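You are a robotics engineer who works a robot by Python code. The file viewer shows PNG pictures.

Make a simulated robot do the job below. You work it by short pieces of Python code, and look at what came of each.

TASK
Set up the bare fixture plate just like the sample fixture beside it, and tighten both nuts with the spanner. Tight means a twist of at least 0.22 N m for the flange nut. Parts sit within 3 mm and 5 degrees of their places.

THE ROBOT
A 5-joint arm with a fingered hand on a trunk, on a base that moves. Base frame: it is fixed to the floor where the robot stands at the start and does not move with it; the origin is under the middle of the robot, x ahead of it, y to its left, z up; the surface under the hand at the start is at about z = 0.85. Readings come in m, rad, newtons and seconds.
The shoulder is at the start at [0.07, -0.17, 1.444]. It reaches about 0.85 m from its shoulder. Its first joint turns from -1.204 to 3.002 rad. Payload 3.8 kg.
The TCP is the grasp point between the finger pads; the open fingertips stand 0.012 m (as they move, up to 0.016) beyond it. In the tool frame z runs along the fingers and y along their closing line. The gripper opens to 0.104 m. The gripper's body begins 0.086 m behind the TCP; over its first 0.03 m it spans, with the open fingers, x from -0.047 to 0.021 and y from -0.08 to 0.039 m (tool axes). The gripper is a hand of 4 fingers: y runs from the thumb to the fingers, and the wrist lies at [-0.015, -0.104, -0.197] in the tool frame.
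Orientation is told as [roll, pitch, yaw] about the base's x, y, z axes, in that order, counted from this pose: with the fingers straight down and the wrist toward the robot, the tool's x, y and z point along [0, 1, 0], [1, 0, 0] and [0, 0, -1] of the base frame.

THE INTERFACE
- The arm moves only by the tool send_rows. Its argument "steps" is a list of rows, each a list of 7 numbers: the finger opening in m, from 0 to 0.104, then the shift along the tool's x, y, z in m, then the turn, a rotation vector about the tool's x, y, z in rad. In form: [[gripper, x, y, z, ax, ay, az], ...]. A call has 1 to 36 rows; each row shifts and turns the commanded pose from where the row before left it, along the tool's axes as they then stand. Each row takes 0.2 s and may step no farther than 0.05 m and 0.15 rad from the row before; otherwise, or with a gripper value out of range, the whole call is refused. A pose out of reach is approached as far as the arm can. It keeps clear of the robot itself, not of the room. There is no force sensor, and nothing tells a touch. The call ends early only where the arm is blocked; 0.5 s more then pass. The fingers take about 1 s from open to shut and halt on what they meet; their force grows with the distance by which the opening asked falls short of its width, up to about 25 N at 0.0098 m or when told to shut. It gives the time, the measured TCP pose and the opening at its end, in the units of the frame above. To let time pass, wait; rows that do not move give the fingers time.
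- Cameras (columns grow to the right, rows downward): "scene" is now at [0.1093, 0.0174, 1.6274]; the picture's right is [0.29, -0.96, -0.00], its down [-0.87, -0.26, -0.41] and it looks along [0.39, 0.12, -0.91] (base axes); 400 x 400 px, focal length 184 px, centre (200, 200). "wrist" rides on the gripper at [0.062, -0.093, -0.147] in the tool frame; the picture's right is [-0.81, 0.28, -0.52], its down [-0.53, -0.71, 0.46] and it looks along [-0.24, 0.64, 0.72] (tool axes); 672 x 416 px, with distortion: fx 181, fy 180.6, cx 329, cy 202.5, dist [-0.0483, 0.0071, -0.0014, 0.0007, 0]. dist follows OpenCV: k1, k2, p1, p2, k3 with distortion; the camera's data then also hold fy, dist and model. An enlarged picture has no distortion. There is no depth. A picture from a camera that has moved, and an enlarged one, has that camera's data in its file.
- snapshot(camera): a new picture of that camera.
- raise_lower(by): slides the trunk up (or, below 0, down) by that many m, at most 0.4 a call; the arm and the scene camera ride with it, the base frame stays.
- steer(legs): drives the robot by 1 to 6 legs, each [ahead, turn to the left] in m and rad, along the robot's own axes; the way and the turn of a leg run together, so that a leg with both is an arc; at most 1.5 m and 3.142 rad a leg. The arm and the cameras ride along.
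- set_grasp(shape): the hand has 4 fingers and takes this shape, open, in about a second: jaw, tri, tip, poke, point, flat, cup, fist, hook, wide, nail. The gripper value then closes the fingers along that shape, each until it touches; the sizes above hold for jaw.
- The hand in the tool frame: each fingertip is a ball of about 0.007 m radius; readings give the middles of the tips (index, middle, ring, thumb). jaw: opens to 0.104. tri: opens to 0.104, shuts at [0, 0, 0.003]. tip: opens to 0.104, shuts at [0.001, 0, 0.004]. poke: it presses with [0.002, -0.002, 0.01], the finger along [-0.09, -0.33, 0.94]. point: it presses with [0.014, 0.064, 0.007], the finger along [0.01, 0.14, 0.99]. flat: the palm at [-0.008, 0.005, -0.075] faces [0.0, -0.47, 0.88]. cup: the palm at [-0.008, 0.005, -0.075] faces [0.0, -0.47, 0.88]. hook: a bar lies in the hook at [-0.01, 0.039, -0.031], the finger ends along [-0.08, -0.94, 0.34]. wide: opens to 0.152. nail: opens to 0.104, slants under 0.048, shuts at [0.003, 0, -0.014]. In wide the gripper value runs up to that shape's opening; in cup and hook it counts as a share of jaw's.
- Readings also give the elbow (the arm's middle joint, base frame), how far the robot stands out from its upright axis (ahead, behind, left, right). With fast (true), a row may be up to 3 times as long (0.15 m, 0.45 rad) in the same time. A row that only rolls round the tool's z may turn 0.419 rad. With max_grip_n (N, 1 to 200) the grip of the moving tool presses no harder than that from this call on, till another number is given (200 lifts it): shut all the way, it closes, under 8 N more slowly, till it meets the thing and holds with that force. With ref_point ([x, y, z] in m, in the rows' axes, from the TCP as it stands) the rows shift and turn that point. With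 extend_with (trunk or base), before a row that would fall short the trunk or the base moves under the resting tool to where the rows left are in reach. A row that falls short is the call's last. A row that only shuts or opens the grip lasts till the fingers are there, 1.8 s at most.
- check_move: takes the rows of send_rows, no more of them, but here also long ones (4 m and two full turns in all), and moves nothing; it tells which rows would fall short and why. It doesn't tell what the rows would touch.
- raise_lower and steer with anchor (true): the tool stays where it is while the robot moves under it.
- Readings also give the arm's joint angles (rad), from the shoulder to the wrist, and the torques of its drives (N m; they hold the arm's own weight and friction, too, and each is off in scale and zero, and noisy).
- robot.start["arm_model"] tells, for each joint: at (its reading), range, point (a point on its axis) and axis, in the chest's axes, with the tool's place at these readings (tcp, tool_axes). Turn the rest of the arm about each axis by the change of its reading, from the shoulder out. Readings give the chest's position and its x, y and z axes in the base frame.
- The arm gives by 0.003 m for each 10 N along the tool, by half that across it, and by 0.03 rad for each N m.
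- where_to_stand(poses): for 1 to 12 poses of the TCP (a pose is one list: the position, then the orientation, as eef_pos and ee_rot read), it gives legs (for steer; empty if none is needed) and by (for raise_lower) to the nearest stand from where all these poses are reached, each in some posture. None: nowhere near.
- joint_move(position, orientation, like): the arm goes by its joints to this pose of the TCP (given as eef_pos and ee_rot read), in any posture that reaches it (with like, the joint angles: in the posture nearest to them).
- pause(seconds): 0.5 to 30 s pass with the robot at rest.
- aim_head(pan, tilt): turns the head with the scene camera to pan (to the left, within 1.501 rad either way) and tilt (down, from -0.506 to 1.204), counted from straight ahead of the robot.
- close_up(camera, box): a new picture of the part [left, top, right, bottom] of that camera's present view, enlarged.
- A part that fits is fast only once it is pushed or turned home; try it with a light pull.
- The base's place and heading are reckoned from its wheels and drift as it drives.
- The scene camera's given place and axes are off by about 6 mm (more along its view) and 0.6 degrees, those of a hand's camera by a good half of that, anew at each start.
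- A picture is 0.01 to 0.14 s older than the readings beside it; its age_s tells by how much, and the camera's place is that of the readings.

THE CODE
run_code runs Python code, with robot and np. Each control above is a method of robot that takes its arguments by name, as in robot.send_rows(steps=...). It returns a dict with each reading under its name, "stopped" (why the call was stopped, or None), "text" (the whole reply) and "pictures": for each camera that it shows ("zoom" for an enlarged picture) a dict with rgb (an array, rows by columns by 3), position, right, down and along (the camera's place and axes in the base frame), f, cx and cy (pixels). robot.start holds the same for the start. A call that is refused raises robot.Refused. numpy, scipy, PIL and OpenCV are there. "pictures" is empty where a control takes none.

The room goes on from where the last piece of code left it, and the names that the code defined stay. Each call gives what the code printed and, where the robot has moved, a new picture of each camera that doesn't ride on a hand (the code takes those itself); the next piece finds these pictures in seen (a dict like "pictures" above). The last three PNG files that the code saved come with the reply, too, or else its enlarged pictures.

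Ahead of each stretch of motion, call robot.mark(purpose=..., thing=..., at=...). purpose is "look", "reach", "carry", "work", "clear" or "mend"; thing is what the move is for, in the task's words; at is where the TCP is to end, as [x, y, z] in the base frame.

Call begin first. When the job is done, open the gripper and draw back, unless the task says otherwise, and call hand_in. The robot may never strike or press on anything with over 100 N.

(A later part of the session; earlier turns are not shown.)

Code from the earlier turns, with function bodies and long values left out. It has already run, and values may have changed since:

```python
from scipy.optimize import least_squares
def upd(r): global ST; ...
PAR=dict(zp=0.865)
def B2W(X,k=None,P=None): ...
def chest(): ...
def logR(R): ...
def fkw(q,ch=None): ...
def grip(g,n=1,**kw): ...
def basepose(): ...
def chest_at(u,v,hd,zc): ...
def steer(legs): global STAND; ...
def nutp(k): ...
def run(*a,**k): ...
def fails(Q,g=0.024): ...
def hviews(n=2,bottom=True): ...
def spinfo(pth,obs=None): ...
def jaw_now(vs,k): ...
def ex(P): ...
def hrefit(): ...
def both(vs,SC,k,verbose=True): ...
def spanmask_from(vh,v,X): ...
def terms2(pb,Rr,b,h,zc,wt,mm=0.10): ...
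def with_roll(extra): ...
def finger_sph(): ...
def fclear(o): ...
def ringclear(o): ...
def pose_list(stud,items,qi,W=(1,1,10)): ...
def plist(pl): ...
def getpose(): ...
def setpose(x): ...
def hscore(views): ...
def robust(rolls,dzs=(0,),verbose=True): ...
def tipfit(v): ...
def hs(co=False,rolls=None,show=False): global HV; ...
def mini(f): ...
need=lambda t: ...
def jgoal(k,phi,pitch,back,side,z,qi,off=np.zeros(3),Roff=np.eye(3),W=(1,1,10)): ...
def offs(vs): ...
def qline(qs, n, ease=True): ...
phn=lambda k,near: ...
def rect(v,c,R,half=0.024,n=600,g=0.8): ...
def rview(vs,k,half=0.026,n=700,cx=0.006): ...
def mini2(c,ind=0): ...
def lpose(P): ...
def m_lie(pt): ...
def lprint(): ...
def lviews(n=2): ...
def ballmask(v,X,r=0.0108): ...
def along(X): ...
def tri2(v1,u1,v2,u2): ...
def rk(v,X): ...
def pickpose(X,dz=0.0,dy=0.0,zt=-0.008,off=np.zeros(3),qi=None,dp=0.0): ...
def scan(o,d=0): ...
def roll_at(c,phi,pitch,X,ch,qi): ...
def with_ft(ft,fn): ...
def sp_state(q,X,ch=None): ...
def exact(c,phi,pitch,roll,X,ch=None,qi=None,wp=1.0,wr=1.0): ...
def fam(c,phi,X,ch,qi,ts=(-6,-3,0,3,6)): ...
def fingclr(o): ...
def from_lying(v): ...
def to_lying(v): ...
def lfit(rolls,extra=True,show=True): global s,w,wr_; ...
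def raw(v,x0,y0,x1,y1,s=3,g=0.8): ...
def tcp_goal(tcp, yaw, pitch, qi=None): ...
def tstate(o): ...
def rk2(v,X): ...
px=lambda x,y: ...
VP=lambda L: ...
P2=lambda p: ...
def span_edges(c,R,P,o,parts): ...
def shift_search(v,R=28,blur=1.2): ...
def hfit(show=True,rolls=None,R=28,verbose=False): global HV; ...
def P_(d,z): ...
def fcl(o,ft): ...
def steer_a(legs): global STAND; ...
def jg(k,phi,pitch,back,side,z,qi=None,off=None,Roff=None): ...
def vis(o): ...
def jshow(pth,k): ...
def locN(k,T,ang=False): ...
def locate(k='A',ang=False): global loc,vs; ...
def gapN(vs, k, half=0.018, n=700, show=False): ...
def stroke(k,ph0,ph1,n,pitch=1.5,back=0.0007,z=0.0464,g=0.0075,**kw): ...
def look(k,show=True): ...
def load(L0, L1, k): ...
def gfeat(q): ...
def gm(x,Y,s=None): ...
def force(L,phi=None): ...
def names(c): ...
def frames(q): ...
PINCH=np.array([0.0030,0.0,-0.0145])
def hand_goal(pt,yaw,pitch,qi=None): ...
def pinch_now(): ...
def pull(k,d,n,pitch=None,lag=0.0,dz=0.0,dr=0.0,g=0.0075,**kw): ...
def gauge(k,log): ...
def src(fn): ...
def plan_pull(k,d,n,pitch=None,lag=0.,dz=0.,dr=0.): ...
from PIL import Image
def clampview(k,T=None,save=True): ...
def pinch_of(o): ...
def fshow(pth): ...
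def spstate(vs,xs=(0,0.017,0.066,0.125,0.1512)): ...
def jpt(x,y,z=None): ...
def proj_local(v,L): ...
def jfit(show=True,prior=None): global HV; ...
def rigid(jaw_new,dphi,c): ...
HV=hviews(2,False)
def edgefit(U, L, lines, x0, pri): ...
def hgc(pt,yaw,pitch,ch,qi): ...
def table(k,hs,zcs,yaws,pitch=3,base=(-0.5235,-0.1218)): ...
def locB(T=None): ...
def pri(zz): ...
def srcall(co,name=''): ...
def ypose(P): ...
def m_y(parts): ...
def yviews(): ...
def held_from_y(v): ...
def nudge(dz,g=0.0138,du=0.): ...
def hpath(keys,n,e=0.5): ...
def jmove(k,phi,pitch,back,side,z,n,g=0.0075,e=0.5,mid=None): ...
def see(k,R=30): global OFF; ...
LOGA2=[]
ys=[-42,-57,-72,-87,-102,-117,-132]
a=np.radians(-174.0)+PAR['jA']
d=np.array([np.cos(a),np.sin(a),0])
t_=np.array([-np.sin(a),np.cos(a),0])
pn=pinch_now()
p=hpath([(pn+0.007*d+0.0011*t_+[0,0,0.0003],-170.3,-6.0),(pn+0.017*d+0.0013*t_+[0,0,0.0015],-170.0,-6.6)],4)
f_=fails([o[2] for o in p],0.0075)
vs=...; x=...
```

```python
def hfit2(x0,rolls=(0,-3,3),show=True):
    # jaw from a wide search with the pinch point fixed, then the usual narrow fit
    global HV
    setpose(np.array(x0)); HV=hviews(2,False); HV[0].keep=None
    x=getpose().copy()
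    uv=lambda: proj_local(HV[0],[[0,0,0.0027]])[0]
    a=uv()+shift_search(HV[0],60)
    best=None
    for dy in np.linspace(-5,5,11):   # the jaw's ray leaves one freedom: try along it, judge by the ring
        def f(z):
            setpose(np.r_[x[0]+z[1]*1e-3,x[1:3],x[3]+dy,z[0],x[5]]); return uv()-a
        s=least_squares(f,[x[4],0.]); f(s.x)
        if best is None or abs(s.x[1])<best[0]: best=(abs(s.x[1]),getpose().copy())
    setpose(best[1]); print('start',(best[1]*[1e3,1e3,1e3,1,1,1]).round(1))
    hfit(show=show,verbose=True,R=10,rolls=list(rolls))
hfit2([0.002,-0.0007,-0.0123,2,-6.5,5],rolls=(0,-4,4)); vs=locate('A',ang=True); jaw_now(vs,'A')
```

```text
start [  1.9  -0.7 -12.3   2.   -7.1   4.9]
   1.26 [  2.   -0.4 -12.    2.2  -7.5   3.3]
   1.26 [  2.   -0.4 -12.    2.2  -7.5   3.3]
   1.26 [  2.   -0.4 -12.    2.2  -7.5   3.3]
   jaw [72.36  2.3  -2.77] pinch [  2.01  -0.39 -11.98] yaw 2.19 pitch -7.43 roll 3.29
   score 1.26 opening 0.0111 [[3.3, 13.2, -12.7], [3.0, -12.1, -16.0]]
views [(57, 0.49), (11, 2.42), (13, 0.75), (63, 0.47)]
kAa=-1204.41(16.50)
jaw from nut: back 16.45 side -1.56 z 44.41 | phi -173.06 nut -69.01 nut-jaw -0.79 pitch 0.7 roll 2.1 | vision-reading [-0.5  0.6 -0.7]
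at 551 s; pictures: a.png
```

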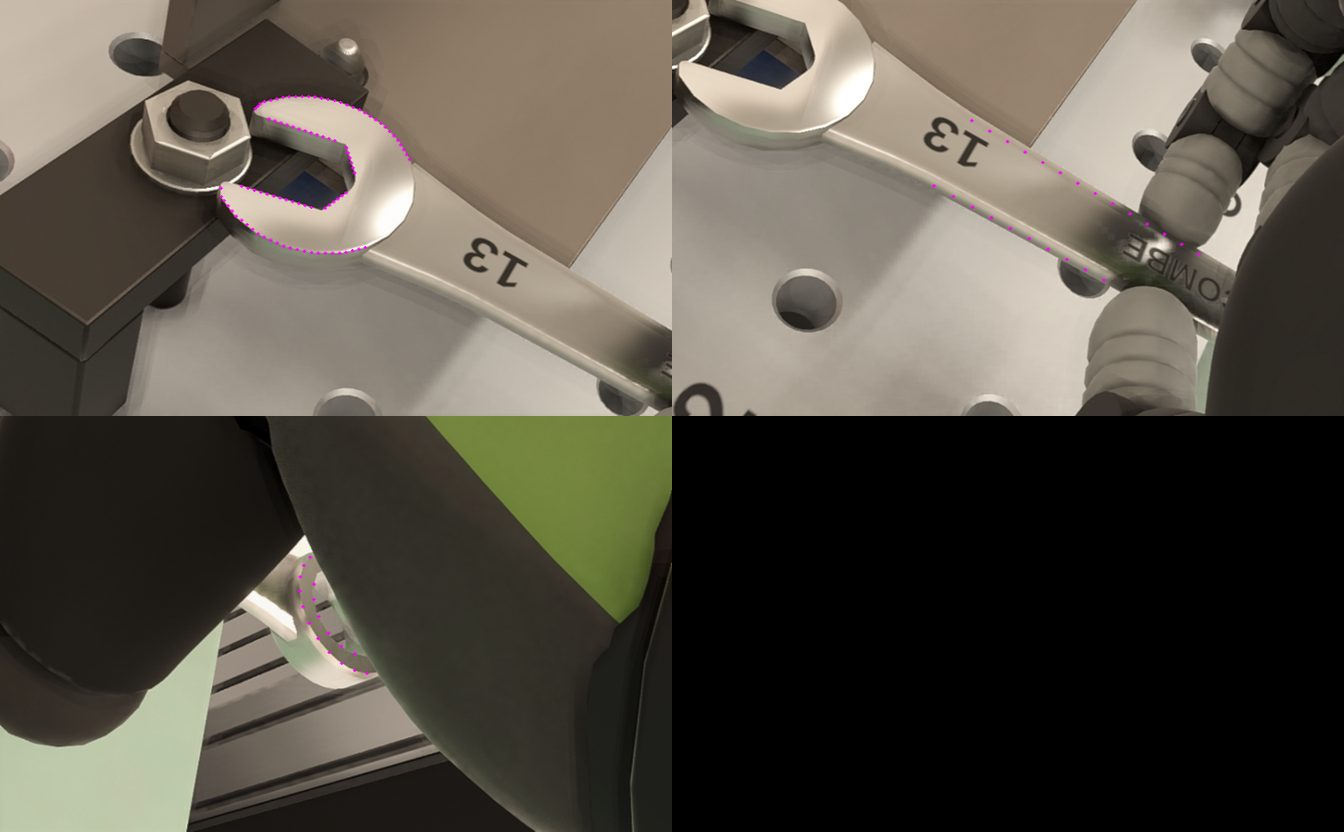

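```python
OFF=offs(vs)
keys=[(np.array([-0.0665,0.058,0.058]),-163.5,-7.8),(np.array([-0.056,0.040,0.072]),-148,-8),(np.array([-0.017,0.018,0.081]),-122,-8),(np.array([0.025,0.010,0.081]),-99,-8),(np.array([0.0405,0.009,0.0735]),-88.5,-8)]
p=hpath(keys,14)
spinfo(p); print(tstate(p[-1])[1])
print([round(float(np.linalg.norm(logR(a[1].T@b[1]))),3) for a,b in zip(p[:-1],p[1:])])
f_=fails([o[2] for o in p],0.0075); print(f_)
```

```text
tcp [-67.  61.  38.] jaw [ 2.8 75.2 50.6] phi -169.7 pitch -0.0 roll 0.2 clr 1 26 [-0.06  0.42  1.43 -1.98  2.68]
tcp [-67.  56.  44.] jaw [ 1.5 75.3 56.8] phi -165.2 pitch -0.4 roll -1.6 clr 5 29 [-0.12  0.44  1.53 -1.95  2.64]
tcp [-65.  49.  50.] jaw [ 1.9 75.2 63.1] phi -159.2 pitch -0.5 roll -2.8 clr 11 31 [-0.19  0.46  1.62 -1.92  2.58]
tcp [-59.  42.  56.] jaw [ 4.2 75.2 68.8] phi -152.3 pitch -0.5 roll -3.6 clr 16 32 [-0.27  0.5   1.69 -1.86  2.51]
tcp [-52.  35.  60.] jaw [ 6.9 75.6 72.5] phi -145.3 pitch -0.5 roll -4.0 clr 19 33 [-0.33  0.54  1.75 -1.79  2.44]
tcp [-41.  28.  63.] jaw [11.6 75.5 75.8] phi -138.1 pitch -0.5 roll -3.8 clr 21 36 [-0.4   0.59  1.78 -1.72  2.38]
tcp [-29.  21.  65.] jaw [17.4 75.6 78.2] phi -131.0 pitch -0.6 roll -3.3 clr 18 39 [-0.46  0.64  1.8  -1.63  2.32]
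tcp [-17.  17.  66.] jaw [22.6 76.4 79.1] phi -123.9 pitch -0.6 roll -3.0 clr 17 30 [-0.52  0.69  1.81 -1.52  2.27]
tcp [-4. 14. 66.] jaw [27.6 77.4 79.1] phi -117.2 pitch -0.6 roll -2.7 clr 18 21 [-0.57  0.74  1.8  -1.41  2.23]
tcp [ 8. 11. 66.] jaw [32.7 78.1 79.1] phi -110.9 pitch -0.6 roll -2.4 clr 20 19 [-0.62  0.79  1.79 -1.3   2.19]
tcp [19. 10. 66.] jaw [36.7 78.7 79.1] phi -105.0 pitch -0.6 roll -2.4 clr 20 15 [-0.66  0.84  1.77 -1.2   2.16]
tcp [28.  9. 66.] jaw [39.2 79.2 78.7] phi -99.5 pitch -0.6 roll -2.6 clr 16 11 [-0.7   0.88  1.75 -1.09  2.14]
tcp [35.  8. 62.] jaw [40.4 79.4 75.1] phi -94.5 pitch -0.6 roll -3.1 clr 12 7 [-0.72  0.91  1.71 -0.98  2.1 ]
tcp [41.  8. 59.] jaw [41.  79.3 71.5] phi -90.7 pitch -0.5 roll -3.5 clr 7 6 [-0.74  0.92  1.68 -0.9   2.07]
[-88.5     -8.       0.0804]
[0.085, 0.106, 0.122, 0.123, 0.125, 0.125, 0.124, 0.117, 0.109, 0.103, 0.096, 0.086, 0.068]
([], '')
at 551 s; pictures: scene
```

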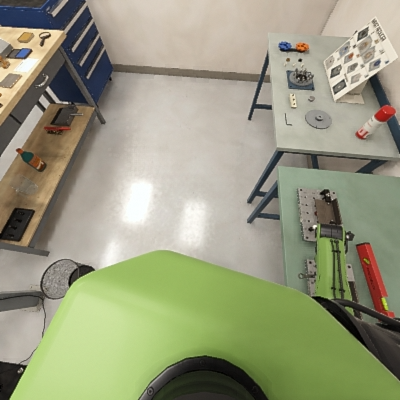

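```python
robot.mark(purpose='mend',thing='spanner: seat it deeper in the pinch on the workpiece edge',at=[float(x) for x in p[-1][0]])
run(p,0.0075)
hfit2(getpose().copy()); vs=locate('A'); c,R=spstate(vs,(0,0.017,0.069,0.125,0.1512)); OFF=offs(vs)
```

```text
t 553.9 bench mm [40.9  9.2 58.8] err mm [0.4 1.2 0.1] rot err [1. 4. 2.] yaw 1.6 tilt 8.1 open 0.0111 chest z 1.4822 tq [-2.04, 9.5, 1.93, -0.11, 0.1]
start [  1.9  -0.4 -12.    1.2 -16.8   3.1]
   2.14 [  1.9  -1.8 -13.8   0.8 -15.5   4.1]
   2.15 [  1.9  -1.7 -13.8   0.9 -15.5   4. ]
   2.98 [  1.3  -4.4 -14.    1.9 -14.3   2.2]
   jaw [70.35 -0.76  5.16] pinch [  1.94  -1.75 -13.82] yaw 0.83 pitch -15.32 roll 3.93
   score 2.14 opening 0.0111 [[3.3, 13.2, -12.7], [3.0, -12.1, -16.0]]
views [(93, 0.46), (10, 1.87), (52, 1.05), (77, 0.66)]

phi -89.4 pitch 7.5 roll -4.1 [[37.4, 78.9, 63.1], [37.6, 62.1, 65.4], [38.1, 10.5, 72.2], [38.7, -45.0, 79.5], [39.0, -71.0, 83.0]]
at 554 s; pictures: scene, a.png
```

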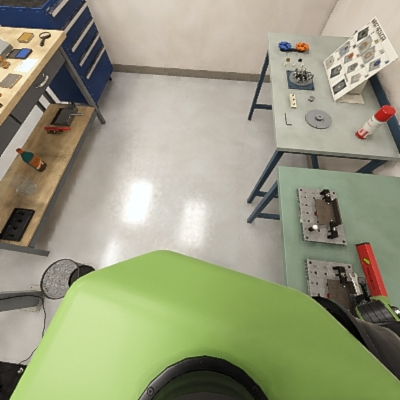

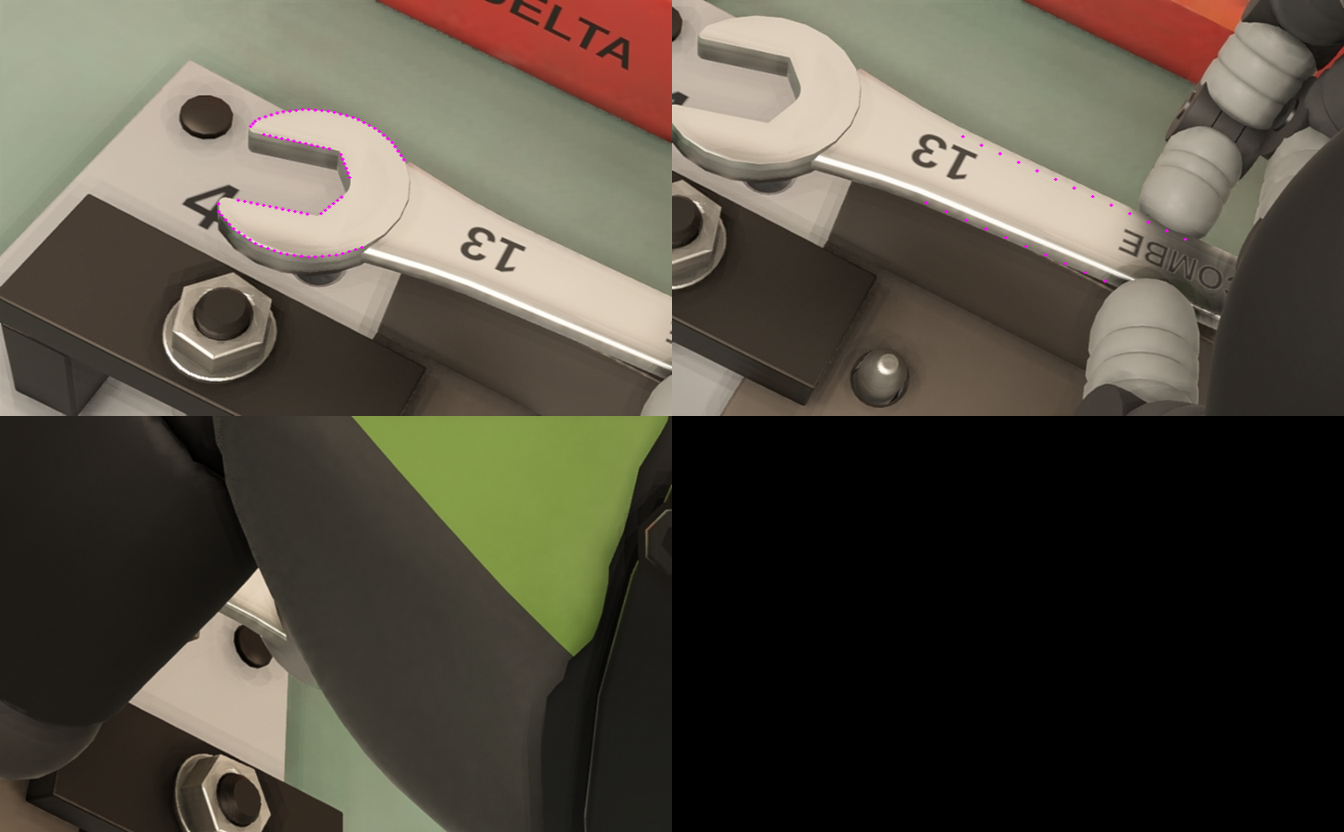

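```python
p_,R_=vs[0].toolb(PAR); dv=(p_+R_@PINCH)-pinch_now(); print('vision - cmd at pinch',dv*1e3, pinch_now()*1e3)
pn=pinch_now()
p=hpath([(np.array([0.0403-dv[0],pn[1]+0.0003,0.0649-dv[2]]),-89.0,-3.0)],5)
fshow(p)
f_=fails([o[2] for o in p],0.0075); print(f_)
if not f_[0]:
    run(p,0.0075)
    hfit2([0.002,-0.0006,-0.0122,1,-3,3]); vs=locate('A'); c,R=spstate(vs,(0,0.017,0.069,0.125,0.1512)); OFF=offs(vs)
```

```text
vision - cmd at pinch [-0.5913  0.2198 -0.2734] [40.4815  9.3159 73.5587]
[40.5  9.4 72.3] [-88.6  -7.3   0.4] [-0.722  0.911  1.676 -0.918  2.048] [ 5.0997 30.8736 36.547  36.0335]
[40.6  9.4 70.4] [-88.7  -6.1   0.8] [-0.704  0.896  1.67  -0.942  2.016] [ 3.7305 29.1104 34.9421 34.2957]
[40.7  9.5 68.3] [-88.8  -4.9   1.1] [-0.684  0.88   1.664 -0.968  1.983] [ 2.7873 27.1621 33.2145 32.442 ]
[40.8  9.6 66.4] [-88.9  -3.8   1.4] [-0.666  0.867  1.657 -0.99   1.953] [ 2.5949 25.4085 31.7007 30.8308]
[40.9  9.6 65.2] [-89.   -3.    1.5] [-0.654  0.858  1.653 -1.004  1.933] [ 2.5094 24.2231 30.7001 29.7717]
([], '')
t 555.1 bench mm [42.1  7.2 51. ] err mm [ 0.8 -0.2  0.4] rot err [ 1.  2. -2.] yaw 0.8 tilt 3.4 open 0.0114 chest z 1.4822 tq [-1.7, 9.45, 1.69, -0.13, 0.06]
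start [  2.   -0.6 -12.2  -4.    4.8   3. ]
   2.97 [ 0.9  0.7 -9.9 -4.3  4.2  1.7]
   3.52 [  0.8   0.4 -10.2  -4.1   4.4   4.1]
   3.83 [  2.6  -0.  -11.8  -4.9   4.6  -2. ]
   jaw [ 71.49  -4.62 -15.12] pinch [ 0.89  0.72 -9.91] yaw -4.32 pitch 4.21 roll 1.71
   score 2.97 opening 0.0114 [[3.3, 13.2, -12.7], [3.0, -12.1, -16.0]]
views [(95, 0.43), (9, 2.18), (52, 0.88), (71, 0.44)]

phi -84.7 pitch -7.2 roll 0.1 [[34.8, 77.7, 69.8], [36.4, 60.9, 67.6], [41.2, 9.6, 61.1], [46.4, -45.7, 54.0], [48.8, -71.6, 50.7]]
at 555 s; pictures: scene, a.png
```

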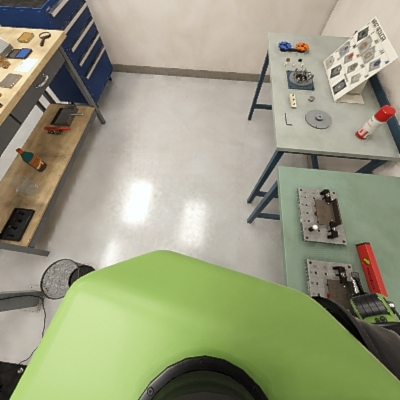

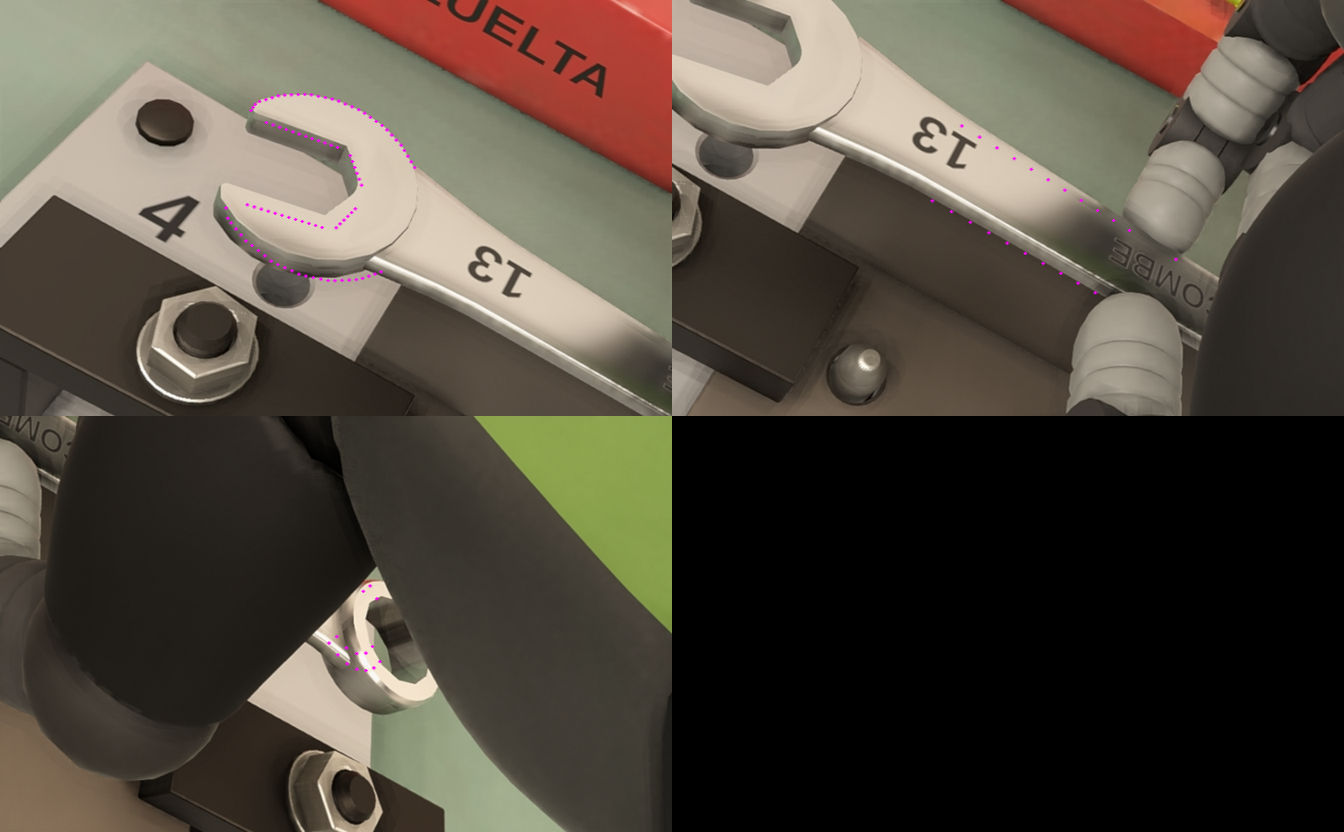

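```python
setpose(np.array([0.002,-0.0006,-0.0122,1.5,-3,3])); hfit(show=True,verbose=True,R=18,rolls=[0,-3,3]); vs=locate('A'); c,R=spstate(vs,(0,0.017,0.069,0.125,0.1512)); OFF=offs(vs)
```

```text
1.42 [  2.1  -0.3 -12.4   0.8  -3.1   3.7]
   1.42 [  2.1  -0.3 -12.4   0.9  -3.2   3.7]
   2.75 [  1.6  -1.1 -13.3  -0.1  -2.    2.7]
   jaw [72.98  0.73 -8.54] pinch [  2.09  -0.32 -12.44] yaw 0.85 pitch -3.15 roll 3.69
   score 1.42 opening 0.0114 [[3.3, 13.2, -12.7], [3.0, -12.1, -16.0]]
views [(95, 0.43), (9, 2.23), (52, 0.91), (71, 0.45)]

phi -90.1 pitch -0.0 roll -2.1 [[40.3, 79.6, 63.4], [40.3, 62.6, 63.4], [40.2, 10.6, 63.4], [40.2, -45.4, 63.4], [40.2, -71.6, 63.4]]
at 555 s; pictures: a.png
```

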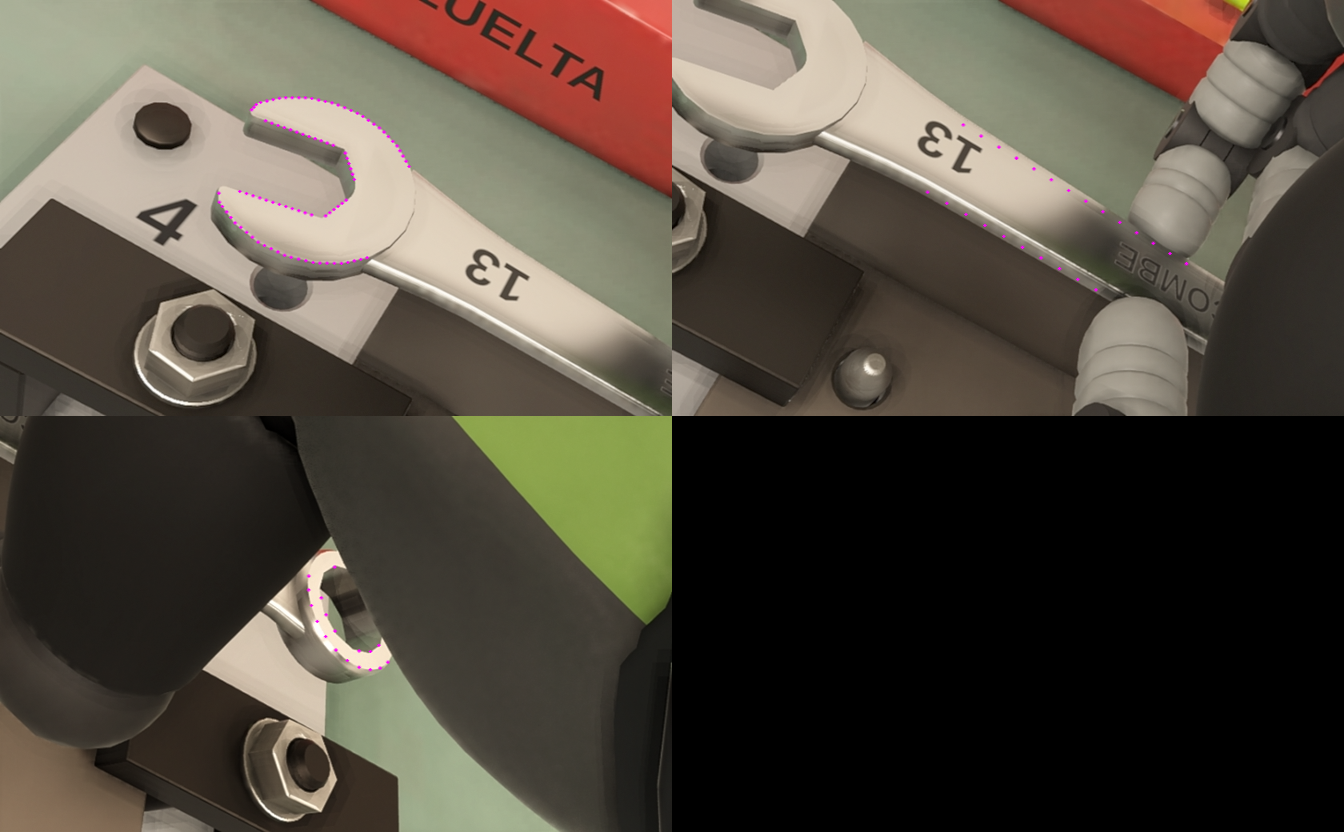

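```python
pn=pinch_now()
p=hpath([(pn+[-0.0002,0.0028,-0.0019],-89.6,3.0)],3)
fshow(p)
f_=fails([o[2] for o in p],0.016); print(f_)
if not f_[0]:
    grip(0.016)
    run(p,0.016)
    setpose(np.array([-0.0007,-0.0006,-0.0145,0.5,3,2])); hfit(show=True,verbose=True,R=18,rolls=[0,-3,3]); vs=locate('A'); c,R=spstate(vs,(0,0.017,0.069,0.125,0.1512))
```

```text
[40.9 10.4 64.4] [-89.2  -1.2   2. ] [-0.629  0.843  1.648 -1.044  1.892] [ 2.2803 23.5604 29.4727 28.764 ]
[40.8 11.6 63.6] [-89.4   1.2   2.5] [-0.596  0.824  1.642 -1.096  1.837] [ 1.9466 22.881  27.994  27.6691]
[40.7 12.4 63.1] [-89.6   3.    2.7] [-0.572  0.81   1.636 -1.133  1.798] [ 1.7504 22.3742 26.9401 26.9336]
([], '')
t 556.2 bench mm [42.5  6.7 50.9] err mm [ 1.1 -0.6  0.5] rot err [-0.  2. -3.] yaw 0.8 tilt 3.4 open 0.0152 chest z 1.4822 tq [-1.2, 9.07, 1.97, -0.17, 0.09]
tips [[3.6, 14.4, -12.6], [-8.8, -4.2, -52.9], [-25.0, -6.3, -61.2], [3.1, -13.9, -15.9]]
t 557.1 bench mm [42.5  7.3 48.9] err mm [ 1.  -1.4  0.1] rot err [-3.  1. -1.] yaw 0.4 tilt 4.1 open 0.0154 chest z 1.4822 tq [-1.05, 9.51, 1.92, -0.27, 0.02]
   1.35 [ -0.5   0.4 -14.7   0.3   3.1   1.2]
   1.36 [ -0.5   0.4 -14.6   0.3   3.1   1. ]
   1.37 [ -0.5   0.4 -14.6   0.3   3.1   1. ]
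   jaw [ 70.4    0.74 -18.56] pinch [ -0.49   0.4  -14.66] yaw 0.27 pitch 3.15 roll 1.19
   score 1.35 opening 0.0154 [[3.0, 15.6, -12.3], [2.4, -16.2, -14.4]]
views [(94, 0.45), (13, 1.25), (54, 0.85), (76, 0.48)]

phi -89.9 pitch -0.0 roll 1.6 [[40.0, 79.7, 63.6], [40.0, 62.7, 63.6], [40.0, 10.7, 63.5], [40.1, -45.3, 63.5], [40.1, -71.5, 63.5]]
at 557 s; pictures: scene, a.png
```

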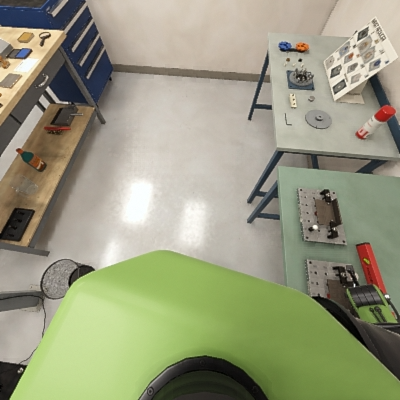

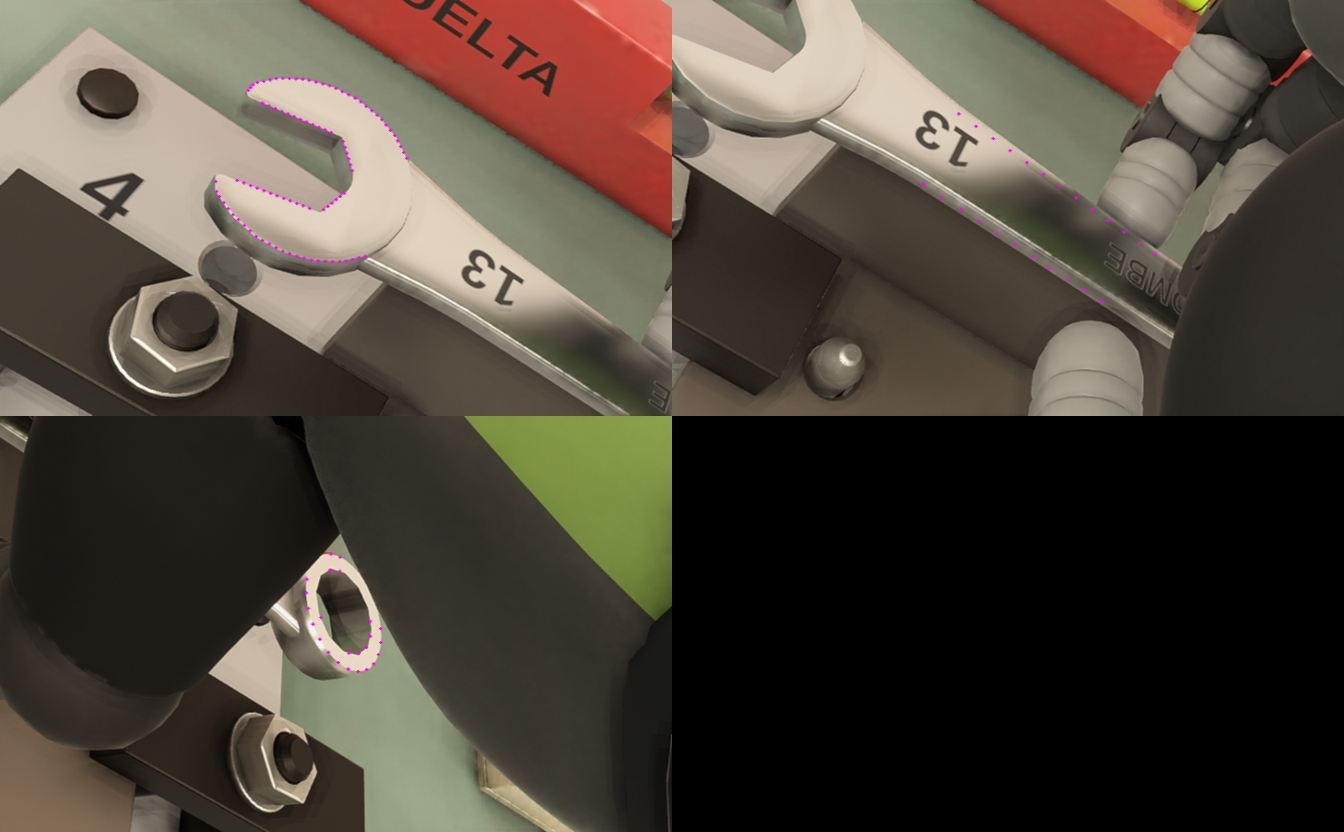

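```python
grip(0.0075,max_grip_n=3)
hfit(show=False,verbose=True,R=22,rolls=[0,-3,3]); vs=locate('A'); c,R=spstate(vs,(0,0.017,0.069,0.125,0.1512)); OFF=offs(vs)
print(np.degrees(PAR['kEa']), phn('E',-42), nutp('E'))
ys=[-42,-50,-57,-72,-87,-102,-117,-132]; print('          ',''.join('%6d '%y for y in ys))
table('E',[56,58,60],[1.43,1.42,1.41,1.40],ys,pitch=3)
src(steer); Image.new('RGB',(8,8)).save('n.png')
```

```text
t 558.2 bench mm [42.6  7.3 49. ] err mm [ 1.1 -1.3  0.1] rot err [-1.  1. -1.] yaw 0.4 tilt 4.0 open 0.0127 chest z 1.4822 tq [-1.02, 9.74, 2.37, -0.16, 0.1]
tips [[2.4, 12.7, -13.4], [-7.5, -4.2, -52.9], [-24.8, -7.3, -59.8], [4.1, -13.2, -15.6]]
   1.36 [ -0.4  -1.2 -14.7  -0.3   3.1  -3.2]
   2.70 [ -0.2  -0.4 -13.8   0.4   2.3  -2.2]
   3.14 [ -0.1   0.4 -12.9   1.1   1.8   0.4]
   jaw [ 70.52  -1.57 -18.58] pinch [ -0.38  -1.17 -14.74] yaw -0.32 pitch 3.11 roll -3.18
   score 1.36 opening 0.0127 [[2.4, 12.7, -13.4], [4.1, -13.2, -15.6]]
views [(94, 0.48), (12, 1.65), (53, 0.99), (72, 0.55)]

phi -89.3 pitch -0.0 roll 5.9 [[37.8, 79.7, 63.6], [38.0, 62.7, 63.6], [38.6, 10.7, 63.6], [39.2, -45.2, 63.6], [39.5, -71.4, 63.5]]
3.0275237446971985 -41.81458890907085 [ 0.0201 -0.08    0.0401]
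              -42    -50    -57    -72    -87   -102   -117   -132 
E 56 1.43   11.1    7.3    5.2    2.5    0.9   -0.6   -2.2   -3.3 
E 56 1.42    9.8    6.5    4.7    2.6    1.4    0.1   -1.4   -2.6 
E 56 1.41    8.4    5.5    4.1    2.7    2.0    0.9   -0.6   -1.9 
E 56 1.4    6.8    4.4    3.3    2.7    2.6    1.7    0.2   -1.2 
E 58 1.43    7.9    4.9    3.2    1.5    0.7   -0.0   -1.0   -1.7 
E 58 1.42    6.5    3.9    2.5    1.5    1.3    0.7   -0.2   -1.0 
E 58 1.41    4.9    2.7    1.7    1.4    1.8    1.5    0.6   -0.2 
E 58 1.4    3.0    1.1    0.5    1.2    2.3    2.4    1.5    0.5 
E 60 1.43    4.9    2.4    1.2    0.3    0.5    0.5    0.1   -0.1 
E 60 1.42    3.3    1.2    0.3    0.2    1.0    1.3    1.0    0.6 
E 60 1.41    1.4   -0.4   -1.0   -0.1    1.5    2.1    1.8    1.4 
E 60 1.4   -1.2   -2.8*  -3.0*  -0.7    2.0    3.0    2.7    2.2 
steer : chest call0 unpack_se =>c0, R0_; upd robot steer|self legs ('legs',) call1 call1 =>r; r 'stopped' binary_su to_bool pop_jump_:to L1 print 'STOPPED' r 'text' binary_su call2 pop_top STAND 1 (+) =>k; set_stand k PAR 'sx' STAND format_si build_str binary_su PAR 'sy' STAND format_si build_str binary_su PAR 'sa' STAND format_si build_str binary_su call4 pop_top k =>STAND; sync True call1 pop_top print 'base' basepose call0 call2 pop_top rep call0 pop_top r return_va
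at 558 s; pictures: scene, n.png
```

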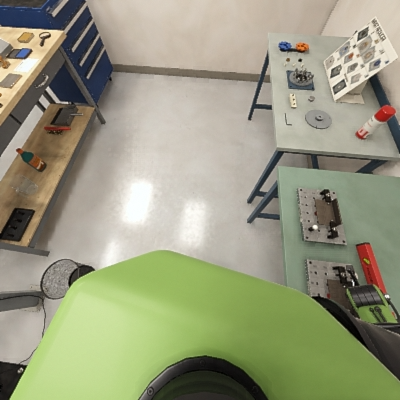

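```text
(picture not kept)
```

```python
grip(0.0145)
x=getpose().copy(); x[5]=1.2; setpose(x)
hfit(show=False,verbose=True,R=18,rolls=[0,-3,3]); vs=locate('A'); c,R=spstate(vs,(0,0.069,0.1512)); Image.new('RGB',(8,8)).save('n.png')
```

```text
t 558.9 bench mm [42.5  7.4 49.1] err mm [ 1.  -1.2  0.2] rot err [-1.  1. -1.] yaw 0.4 tilt 4.0 open 0.0137 chest z 1.4822 tq [-0.88, 9.78, 2.2, -0.23, 0.08]
tips [[2.7, 14.3, -14.0], [-7.5, -4.2, -52.9], [-25.7, -7.3, -58.7], [2.5, -14.3, -16.5]]
   1.38 [ -0.4  -1.1 -14.5  -0.6   3.1   0.8]
   1.39 [ -0.4  -1.1 -14.5  -0.6   3.1   0.8]
   1.43 [ -0.4  -1.1 -14.6  -0.6   3.1   1. ]
   jaw [ 70.49  -1.8  -18.32] pinch [ -0.4   -1.06 -14.52] yaw -0.59 pitch 3.06 roll 0.81
   score 1.38 opening 0.0137 [[2.7, 14.3, -14.0], [2.5, -14.3, -16.5]]
views [(94, 0.44), (12, 1.81), (53, 0.89), (77, 0.54)]

phi -89.1 pitch 0.0 roll 1.9 [[37.5, 79.8, 63.3], [38.7, 10.8, 63.4], [40.0, -71.4, 63.4]]
at 559 s; pictures: scene, n.png
```

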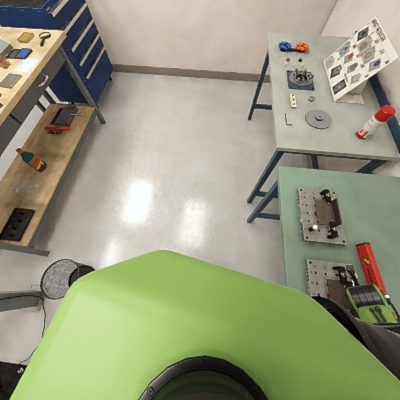

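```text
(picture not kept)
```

```python
grip(0.0075,max_grip_n=3)
hfit(show=False,verbose=True,R=18,rolls=[0,-3,3]); vs=locate('A'); c,R=spstate(vs,(0,0.069,0.1512)); OFF=offs(vs); Image.new('RGB',(8,8)).save('n.png')
```

```text
t 559.6 bench mm [42.5  7.3 49.1] err mm [ 1.  -1.2  0.2] rot err [-1.  1. -1.] yaw 0.4 tilt 4.0 open 0.0113 chest z 1.4822 tq [-0.91, 9.7, 2.11, -0.21, 0.07]
tips [[2.5, 13.3, -13.4], [-7.5, -4.4, -51.1], [-25.7, -7.3, -58.7], [1.7, -13.0, -15.3]]
   1.40 [ -0.4  -1.  -14.6  -0.7   3.1  -1.5]
   1.40 [ -0.4  -1.  -14.6  -0.7   3.1  -1.5]
   1.41 [ -0.4  -1.  -14.6  -0.7   3.1  -1.5]
   jaw [ 70.46  -1.92 -18.49] pinch [ -0.43  -1.04 -14.62] yaw -0.71 pitch 3.12 roll -1.46
   score 1.40 opening 0.0113 [[2.5, 13.3, -13.4], [1.7, -13.0, -15.3]]
views [(93, 0.44), (12, 1.95), (53, 0.95), (74, 0.54)]

phi -88.9 pitch -0.0 roll 4.2 [[37.3, 79.7, 63.5], [38.6, 10.7, 63.5], [40.2, -71.5, 63.5]]
at 560 s; pictures: scene, n.png
```

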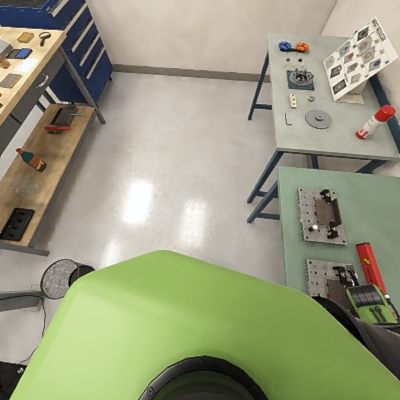

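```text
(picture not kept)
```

```python
b=basepose(); nE=nutp('E'); phE=phn('E',-42)
ptE=np.array([nE[0]+0.0688*np.cos(np.radians(phE)),nE[1]+0.0688*np.sin(np.radians(phE)),0.073])
chE=chest_at(b[0][0],b[0][1],59,1.41)
qh,rl,cost=hgc(ptE,phE-0.7,3,chE,np.array([-0.8,1.1,1.4,-0.4,1.3])); print(b,qh,rl,cost, hgc(ptE-[0,0,0.027],phE-0.7,3,chE,qh))
o=fkw(qh,chest()); pE=pinch_of(o); aE=tstate(o)[1]; print(pE,aE)
pn=pinch_now()
p=hpath([(pn+[0,0.0003,0.007],-89.6,3.0),(pn+[0,0.002,0.018],-88,3.0),(pn+[-0.002,0.028,0.052],-62,3.0),(pE,aE[0],aE[1])],15,0.6)
spinfo(p); print([round(float(np.linalg.norm(logR(a[1].T@b_[1]))),3) for a,b_ in zip(p[:-1],p[1:])]); print(p[-1][2])
f_=fails([o[2] for o in p],0.0075); print(f_)
```

```text
(array([-0.5247, -0.1217,  0.6147]), np.float64(79.72179721178756)) [-1.0977  1.6183  1.6857 -0.2557  1.7719] -8.565685295458556 0.011972366421014928 (array([-1.459 ,  2.069 ,  1.4719,  0.0029,  2.2607]), np.float64(-27.15355590614804), np.float64(5.562115489704388e-24))
[0.0343 0.0854 0.1451] [-21.7967   3.0251  -8.5657]
tcp [42.  9. 53.] jaw [38.2 80.  68. ] phi -88.7 pitch -0.1 roll 4.4 clr 5 5 [-0.58  0.82  1.65 -1.15  1.81]
tcp [42.  9. 60.] jaw [37.9 80.5 74.2] phi -88.5 pitch -0.1 roll 4.9 clr 11 5 [-0.6   0.84  1.68 -1.16  1.82]
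tcp [42. 11. 67.] jaw [36.2 81.8 81.7] phi -87.0 pitch -0.1 roll 5.3 clr 19 11 [-0.62  0.86  1.71 -1.16  1.83]
tcp [42. 14. 74.] jaw [32.8 84.4 89.1] phi -84.2 pitch -0.1 roll 5.6 clr 24 18 [-0.65  0.89  1.74 -1.14  1.83]
tcp [42. 19. 82.] jaw [26.6 88.3 96.7] phi -79.2 pitch -0.1 roll 5.5 clr 31 26 [-0.69  0.94  1.76 -1.09  1.82]
tcp [42. 25. 90.] jaw [ 18.6  92.8 104.3] phi -72.7 pitch -0.1 roll 5.1 clr 40 33 [-0.74  1.    1.78 -1.01  1.8 ]
tcp [41. 33. 97.] jaw [ 10.1  96.9 111.4] phi -65.4 pitch -0.1 roll 4.4 clr 50 41 [-0.79  1.07  1.79 -0.91  1.79]
tcp [ 41.  40. 103.] jaw [  2.5 100.1 118. ] phi -58.7 pitch -0.1 roll 3.6 clr 57 47 [-0.84  1.14  1.8  -0.82  1.78]
tcp [ 40.  47. 109.] jaw [ -4.4 102.8 124.1] phi -52.1 pitch -0.1 roll 2.4 clr 64 53 [-0.89  1.22  1.79 -0.72  1.78]
tcp [ 40.  54. 115.] jaw [-10.8 104.9 129.7] phi -45.6 pitch -0.1 roll 0.9 clr 70 59 [-0.94  1.3   1.78 -0.62  1.78]
tcp [ 39.  62. 120.] jaw [-16.4 106.5 134.5] phi -39.4 pitch -0.1 roll -0.9 clr 76 64 [-0.99  1.39  1.76 -0.52  1.79]
tcp [ 38.  68. 124.] jaw [-21.  107.6 138.6] phi -33.7 pitch -0.2 roll -2.9 clr 80 69 [-1.03  1.47  1.74 -0.44  1.79]
tcp [ 38.  74. 127.] jaw [-24.6 108.5 141.8] phi -28.7 pitch -0.2 roll -4.8 clr 84 72 [-1.06  1.54  1.72 -0.36  1.8 ]
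tcp [ 37.  78. 129.] jaw [-27.2 109.  144.2] phi -24.6 pitch -0.2 roll -6.9 clr 86 76 [-1.1   1.61  1.7  -0.29  1.81]
tcp [ 37.  82. 131.] jaw [-29.  109.3 145.7] phi -21.6 pitch -0.2 roll -7.1 clr 88 78 [-1.1   1.62  1.69 -0.26  1.77]
[0.009, 0.026, 0.05, 0.087, 0.115, 0.126, 0.118, 0.116, 0.116, 0.113, 0.106, 0.094, 0.08, 0.053]
[-1.0977  1.6183  1.6857 -0.2557  1.7719]
([], '')
at 560 s; pictures: scene
```

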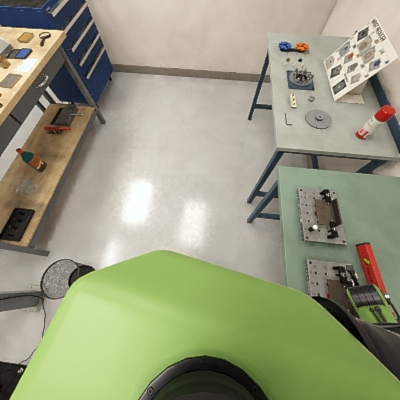

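```python
def evalstand(u,v,h,zc,pitch=3,yaws=(-42,-57,-72,-87,-102,-117,-132),verbose=False):
    ch=chest_at(u,v,h,zc); q=np.array([-0.3,0.6,1.5,-1.5,2.2]); Q=[];Rl=[]
    for y,z_ in [(y,0.046) for y in yaws[::-1]]+[(yaws[0],0.062)]:
        pt=np.array([nE[0]+0.0688*np.cos(np.radians(y)),nE[1]+0.0688*np.sin(np.radians(y)),z_])
        q,r,c_=hgc(pt,y,pitch,ch,q)
        if c_>1e-3: return None
        Q.append(q);Rl.append(r)
    Q=np.array(Q);Rl=np.array(Rl)
    if verbose: print(np.c_[Q,Rl].round(2))
    return Rl,Q
evalstand(-0.5247,-0.1217,59,1.42,verbose=True)
res=[]
for d in (0,-0.04,-0.08,-0.12,-0.16,-0.2):
    u,v=-0.5247+d*0.178,-0.1217+d*0.984
    for h in np.arange(56,90,2.0):
        for zc in (1.48,1.45,1.42):
            e=evalstand(u,v,h,zc)
            if e is None: continue
            Rl,Q=e
            if Q[:,0].min()<-1.03 or Q[:,1].max()>1.35 or Q[:,3].min()<-1.95: continue
            res.append((np.abs(Rl-1.0).max(),d,h,zc,Rl[::-1].round(1).tolist(),Q[:,3].max().round(2),Q[:,0].min().round(2)))
for d in (0,-0.04,-0.08,-0.12,-0.16,-0.2):
    for r in sorted([r for r in res if r[1]==d])[:3]: print(round(r[0],1),r[1:])
```

```text
[[-0.42  0.63  1.92 -1.74  1.94 -0.09]
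 [-0.53  0.73  1.94 -1.53  1.83  0.49]
 [-0.64  0.84  1.93 -1.29  1.75  1.11]
 [-0.73  0.96  1.89 -1.03  1.67  1.23]
 [-0.79  1.07  1.81 -0.76  1.58  0.94]
 [-0.81  1.12  1.71 -0.49  1.43  1.54]
 [-0.77  1.12  1.58 -0.19  1.22  5.03]
 [-0.85  1.24  1.64 -0.24  1.35  2.05]]
2.4 (0, np.float64(60.0), 1.42, [0.1, 3.4, 0.4, 0.3, 1.1, 1.4, 1.1, 0.7], np.float64(-0.2), np.float64(-0.89))
2.7 (0, np.float64(64.0), 1.45, [-0.3, 2.2, -1.1, -1.7, -0.9, -0.0, 0.7, 1.4], np.float64(-0.15), np.float64(-0.87))
3.4 (0, np.float64(66.0), 1.48, [1.6, 3.4, -0.9, -2.4, -2.4, -1.8, -0.8, 0.4], np.float64(-0.07), np.float64(-0.78))
1.7 (-0.04, np.float64(68.0), 1.45, [0.0, 2.2, -0.5, -0.7, 0.1, 1.0, 1.7, 2.5], np.float64(-0.19), np.float64(-0.85))
2.5 (-0.04, np.float64(64.0), 1.42, [0.7, 3.5, 1.2, 1.3, 2.1, 2.2, 1.7, 1.4], np.float64(-0.25), np.float64(-0.88))
2.7 (-0.04, np.float64(70.0), 1.48, [1.5, 3.1, -0.6, -1.7, -1.5, -0.7, 0.3, 1.7], np.float64(-0.12), np.float64(-0.77))
2.1 (-0.08, np.float64(74.0), 1.48, [1.7, 3.0, -0.1, -0.8, -0.3, 0.6, 1.6, 3.1], np.float64(-0.15), np.float64(-0.76))
2.8 (-0.08, np.float64(72.0), 1.45, [0.5, 2.4, 0.2, 0.4, 1.4, 2.3, 2.9, 3.8], np.float64(-0.22), np.float64(-0.84))
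2.9 (-0.08, np.float64(68.0), 1.42, [1.5, 3.9, 2.1, 2.5, 3.1, 3.1, 2.6, 2.4], np.float64(-0.28), np.float64(-0.86))
3.5 (-0.12, np.float64(72.0), 1.42, [2.4, 4.5, 3.2, 3.8, 4.4, 4.2, 3.8, 3.7], np.float64(-0.31), np.float64(-0.83))
3.8 (-0.12, np.float64(78.0), 1.48, [2.1, 3.3, 0.7, 0.3, 1.0, 2.0, 3.2, 4.8], np.float64(-0.17), np.float64(-0.74))
3.9 (-0.12, np.float64(74.0), 1.45, [3.6, 4.9, 2.5, 2.2, 2.5, 2.7, 2.8, 3.4], np.float64(-0.25), np.float64(-0.75))
4.4 (-0.16, np.float64(80.0), 1.48, [4.5, 5.4, 2.5, 1.8, 2.1, 2.6, 3.4, 4.7], np.float64(-0.19), np.float64(-0.66))
4.4 (-0.16, np.float64(78.0), 1.45, [4.3, 5.4, 3.4, 3.4, 3.8, 4.1, 4.3, 5.0], np.float64(-0.26), np.float64(-0.73))
4.7 (-0.16, np.float64(76.0), 1.42, [3.5, 5.3, 4.3, 5.1, 5.7, 5.5, 5.1, 5.1], np.float64(-0.33), np.float64(-0.81))
5.5 (-0.2, np.float64(84.0), 1.48, [5.2, 5.9, 3.5, 3.1, 3.6, 4.2, 5.1, 6.5], np.float64(-0.2), np.float64(-0.63))
5.7 (-0.2, np.float64(82.0), 1.45, [5.2, 6.2, 4.5, 4.7, 5.3, 5.6, 5.9, 6.7], np.float64(-0.27), np.float64(-0.7))
6.2 (-0.2, np.float64(80.0), 1.42, [4.8, 6.2, 5.6, 6.6, 7.2, 7.0, 6.6, 6.7], np.float64(-0.33), np.float64(-0.78))
at 560 s; pictures: none, as the robot has not moved
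```

```python
e=evalstand(b[0][0],b[0][1],64.5,1.455,verbose=True)
chE=chest_at(b[0][0],b[0][1],64.5,1.455); ptE[2]=0.063
qh,rl,cost=hgc(ptE,phE-0.7,3,chE,e[1][-1]); print(qh,rl,cost)
o=fkw(qh,chest()); pE=pinch_of(o); aE=tstate(o)[1]; print(pE,aE)
pn=pinch_now()
p=hpath([(pn+[0,0.0003,0.007],-89.6,3.0),(pn+[0.0005,0.001,0.0155],-88,3.0),(pn+[0.007,0.008,0.0235],-62,3.0),(pE,aE[0],aE[1])],14,0.6)
spinfo(p); print([round(float(np.linalg.norm(logR(a[1].T@b_[1]))),3) for a,b_ in zip(p[:-1],p[1:])]); print(p[-1][2])
f_=fails([o[2] for o in p],0.0075); print(f_)
```

```text
[[-0.5   0.64  1.81 -1.63  2.06  1.41]
 [-0.61  0.73  1.83 -1.41  1.95  0.52]
 [-0.71  0.83  1.81 -1.17  1.86 -0.28]
 [-0.79  0.93  1.76 -0.92  1.76 -1.23]
 [-0.83  1.    1.68 -0.66  1.62 -1.9 ]
 [-0.83  1.04  1.58 -0.41  1.44 -1.2 ]
 [-0.78  1.04  1.45 -0.13  1.22  2.25]
 [-0.86  1.13  1.51 -0.18  1.32 -0.11]]
[-0.8594  1.1385  1.5199 -0.1879  1.3387] -0.2892209404206181 1.6248685754806231e-26
[0.0515 0.0308 0.0902] [-27.2928   3.      -0.2892]
tcp [42.  9. 52.] jaw [38.2 80.  66.2] phi -88.7 pitch -0.1 roll 4.3 clr 3 5 [-0.58  0.82  1.65 -1.14  1.81]
tcp [42.  9. 55.] jaw [38.2 80.2 69.9] phi -88.7 pitch -0.1 roll 4.6 clr 7 5 [-0.59  0.83  1.66 -1.15  1.81]
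tcp [42.  9. 60.] jaw [37.8 80.4 74.9] phi -88.3 pitch -0.1 roll 5.0 clr 12 6 [-0.6   0.84  1.68 -1.16  1.83]
tcp [42. 10. 65.] jaw [36.6 80.9 79.4] phi -86.9 pitch -0.1 roll 5.2 clr 16 9 [-0.62  0.86  1.7  -1.15  1.83]
tcp [44. 11. 68.] jaw [33.  81.5 82.1] phi -82.8 pitch -0.1 roll 4.9 clr 19 11 [-0.65  0.89  1.71 -1.09  1.81]
tcp [46. 13. 70.] jaw [26.8 81.7 84.4] phi -75.7 pitch -0.1 roll 4.2 clr 21 13 [-0.7   0.94  1.71 -0.98  1.78]
tcp [48. 15. 71.] jaw [19.4 80.6 86.1] phi -67.2 pitch -0.1 roll 3.2 clr 23 15 [-0.75  0.99  1.69 -0.84  1.73]
tcp [50. 18. 73.] jaw [12.8 78.5 87.4] phi -59.5 pitch -0.1 roll 2.3 clr 25 16 [-0.79  1.04  1.67 -0.72  1.68]
tcp [51. 20. 74.] jaw [ 7.1 75.8 88.5] phi -52.5 pitch -0.1 roll 1.5 clr 26 18 [-0.82  1.07  1.65 -0.6   1.63]
tcp [52. 22. 75.] jaw [ 2.  72.6 89.4] phi -45.8 pitch -0.1 roll 0.8 clr 28 19 [-0.84  1.1   1.62 -0.5   1.57]
tcp [53. 24. 75.] jaw [-2.1 69.  90.1] phi -39.6 pitch -0.1 roll 0.5 clr 29 19 [-0.86  1.12  1.59 -0.4   1.5 ]
tcp [54. 26. 76.] jaw [-5.4 65.5 90.5] phi -34.1 pitch -0.1 roll 0.5 clr 29 20 [-0.86  1.13  1.56 -0.31  1.44]
tcp [55. 28. 76.] jaw [-7.8 62.4 90.6] phi -29.7 pitch -0.1 roll 0.8 clr 30 20 [-0.86  1.14  1.54 -0.24  1.38]
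tcp [55. 29. 76.] jaw [-9.4 60.1 90.7] phi -26.6 pitch -0.1 roll 1.1 clr 30 20 [-0.86  1.14  1.52 -0.19  1.34]
[0.005, 0.01, 0.025, 0.071, 0.125, 0.149, 0.135, 0.123, 0.118, 0.108, 0.095, 0.077, 0.055]
[-0.8594  1.1385  1.5199 -0.1879  1.3387]
([], '')
at 560 s; pictures: scene
```

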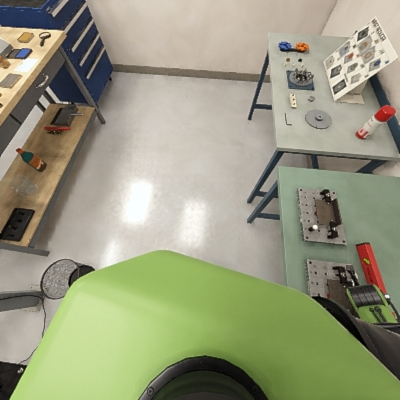

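```python
p=hpath([(pn+[0,0.0003,0.007],-89.6,3.0),(pn+[0.0005,0.001,0.0155],-88,3.0),(pn+[0.007,0.008,0.0235],-62,3.0),(pE,aE[0],aE[1])],15,0.55)
f_=fails([o[2] for o in p],0.0075); print(f_)
if not f_[0]:
    robot.mark(purpose='carry',thing='spanner to the second flange nut',at=[float(x) for x in B2W(ptE-[0,0,0.0145])])
    run(p,0.0075)
    x=getpose().copy(); x[2]+=0.0007; setpose(x)
    hfit(show=True,verbose=True,R=30,rolls=[0,-4,4]); print(ST['joint angles'])
```

```text
([], '')
t 563.0 bench mm [55.6 28.4 76.9] err mm [ 0.7 -0.6  1. ] rot err [-2.  7.  5.] yaw 63.0 tilt 2.7 open 0.008 chest z 1.4822 tq [-0.6, 9.11, 0.17, 0.17, 0.04]
   4.12 [-2.4  1.7 -8.6 -0.   7.7  3.9]
   4.16 [-4.2  0.7 -8.1 -0.5  5.7 -5.9]
   4.31 [ -2.4   2.2 -10.4  -1.    7.5  -3.2]
   jaw [ 67.94   1.7  -18.12] pinch [-2.42  1.72 -8.59] yaw -0.01 pitch 7.69 roll 3.87
   score 4.12 opening 0.008 [[2.3, 11.0, -13.5], [2.1, -12.3, -15.5]]
[-0.864, 1.141, 0.0, 1.52, 0.0, -0.18, 1.339]
at 563 s; pictures: scene, a.png
```

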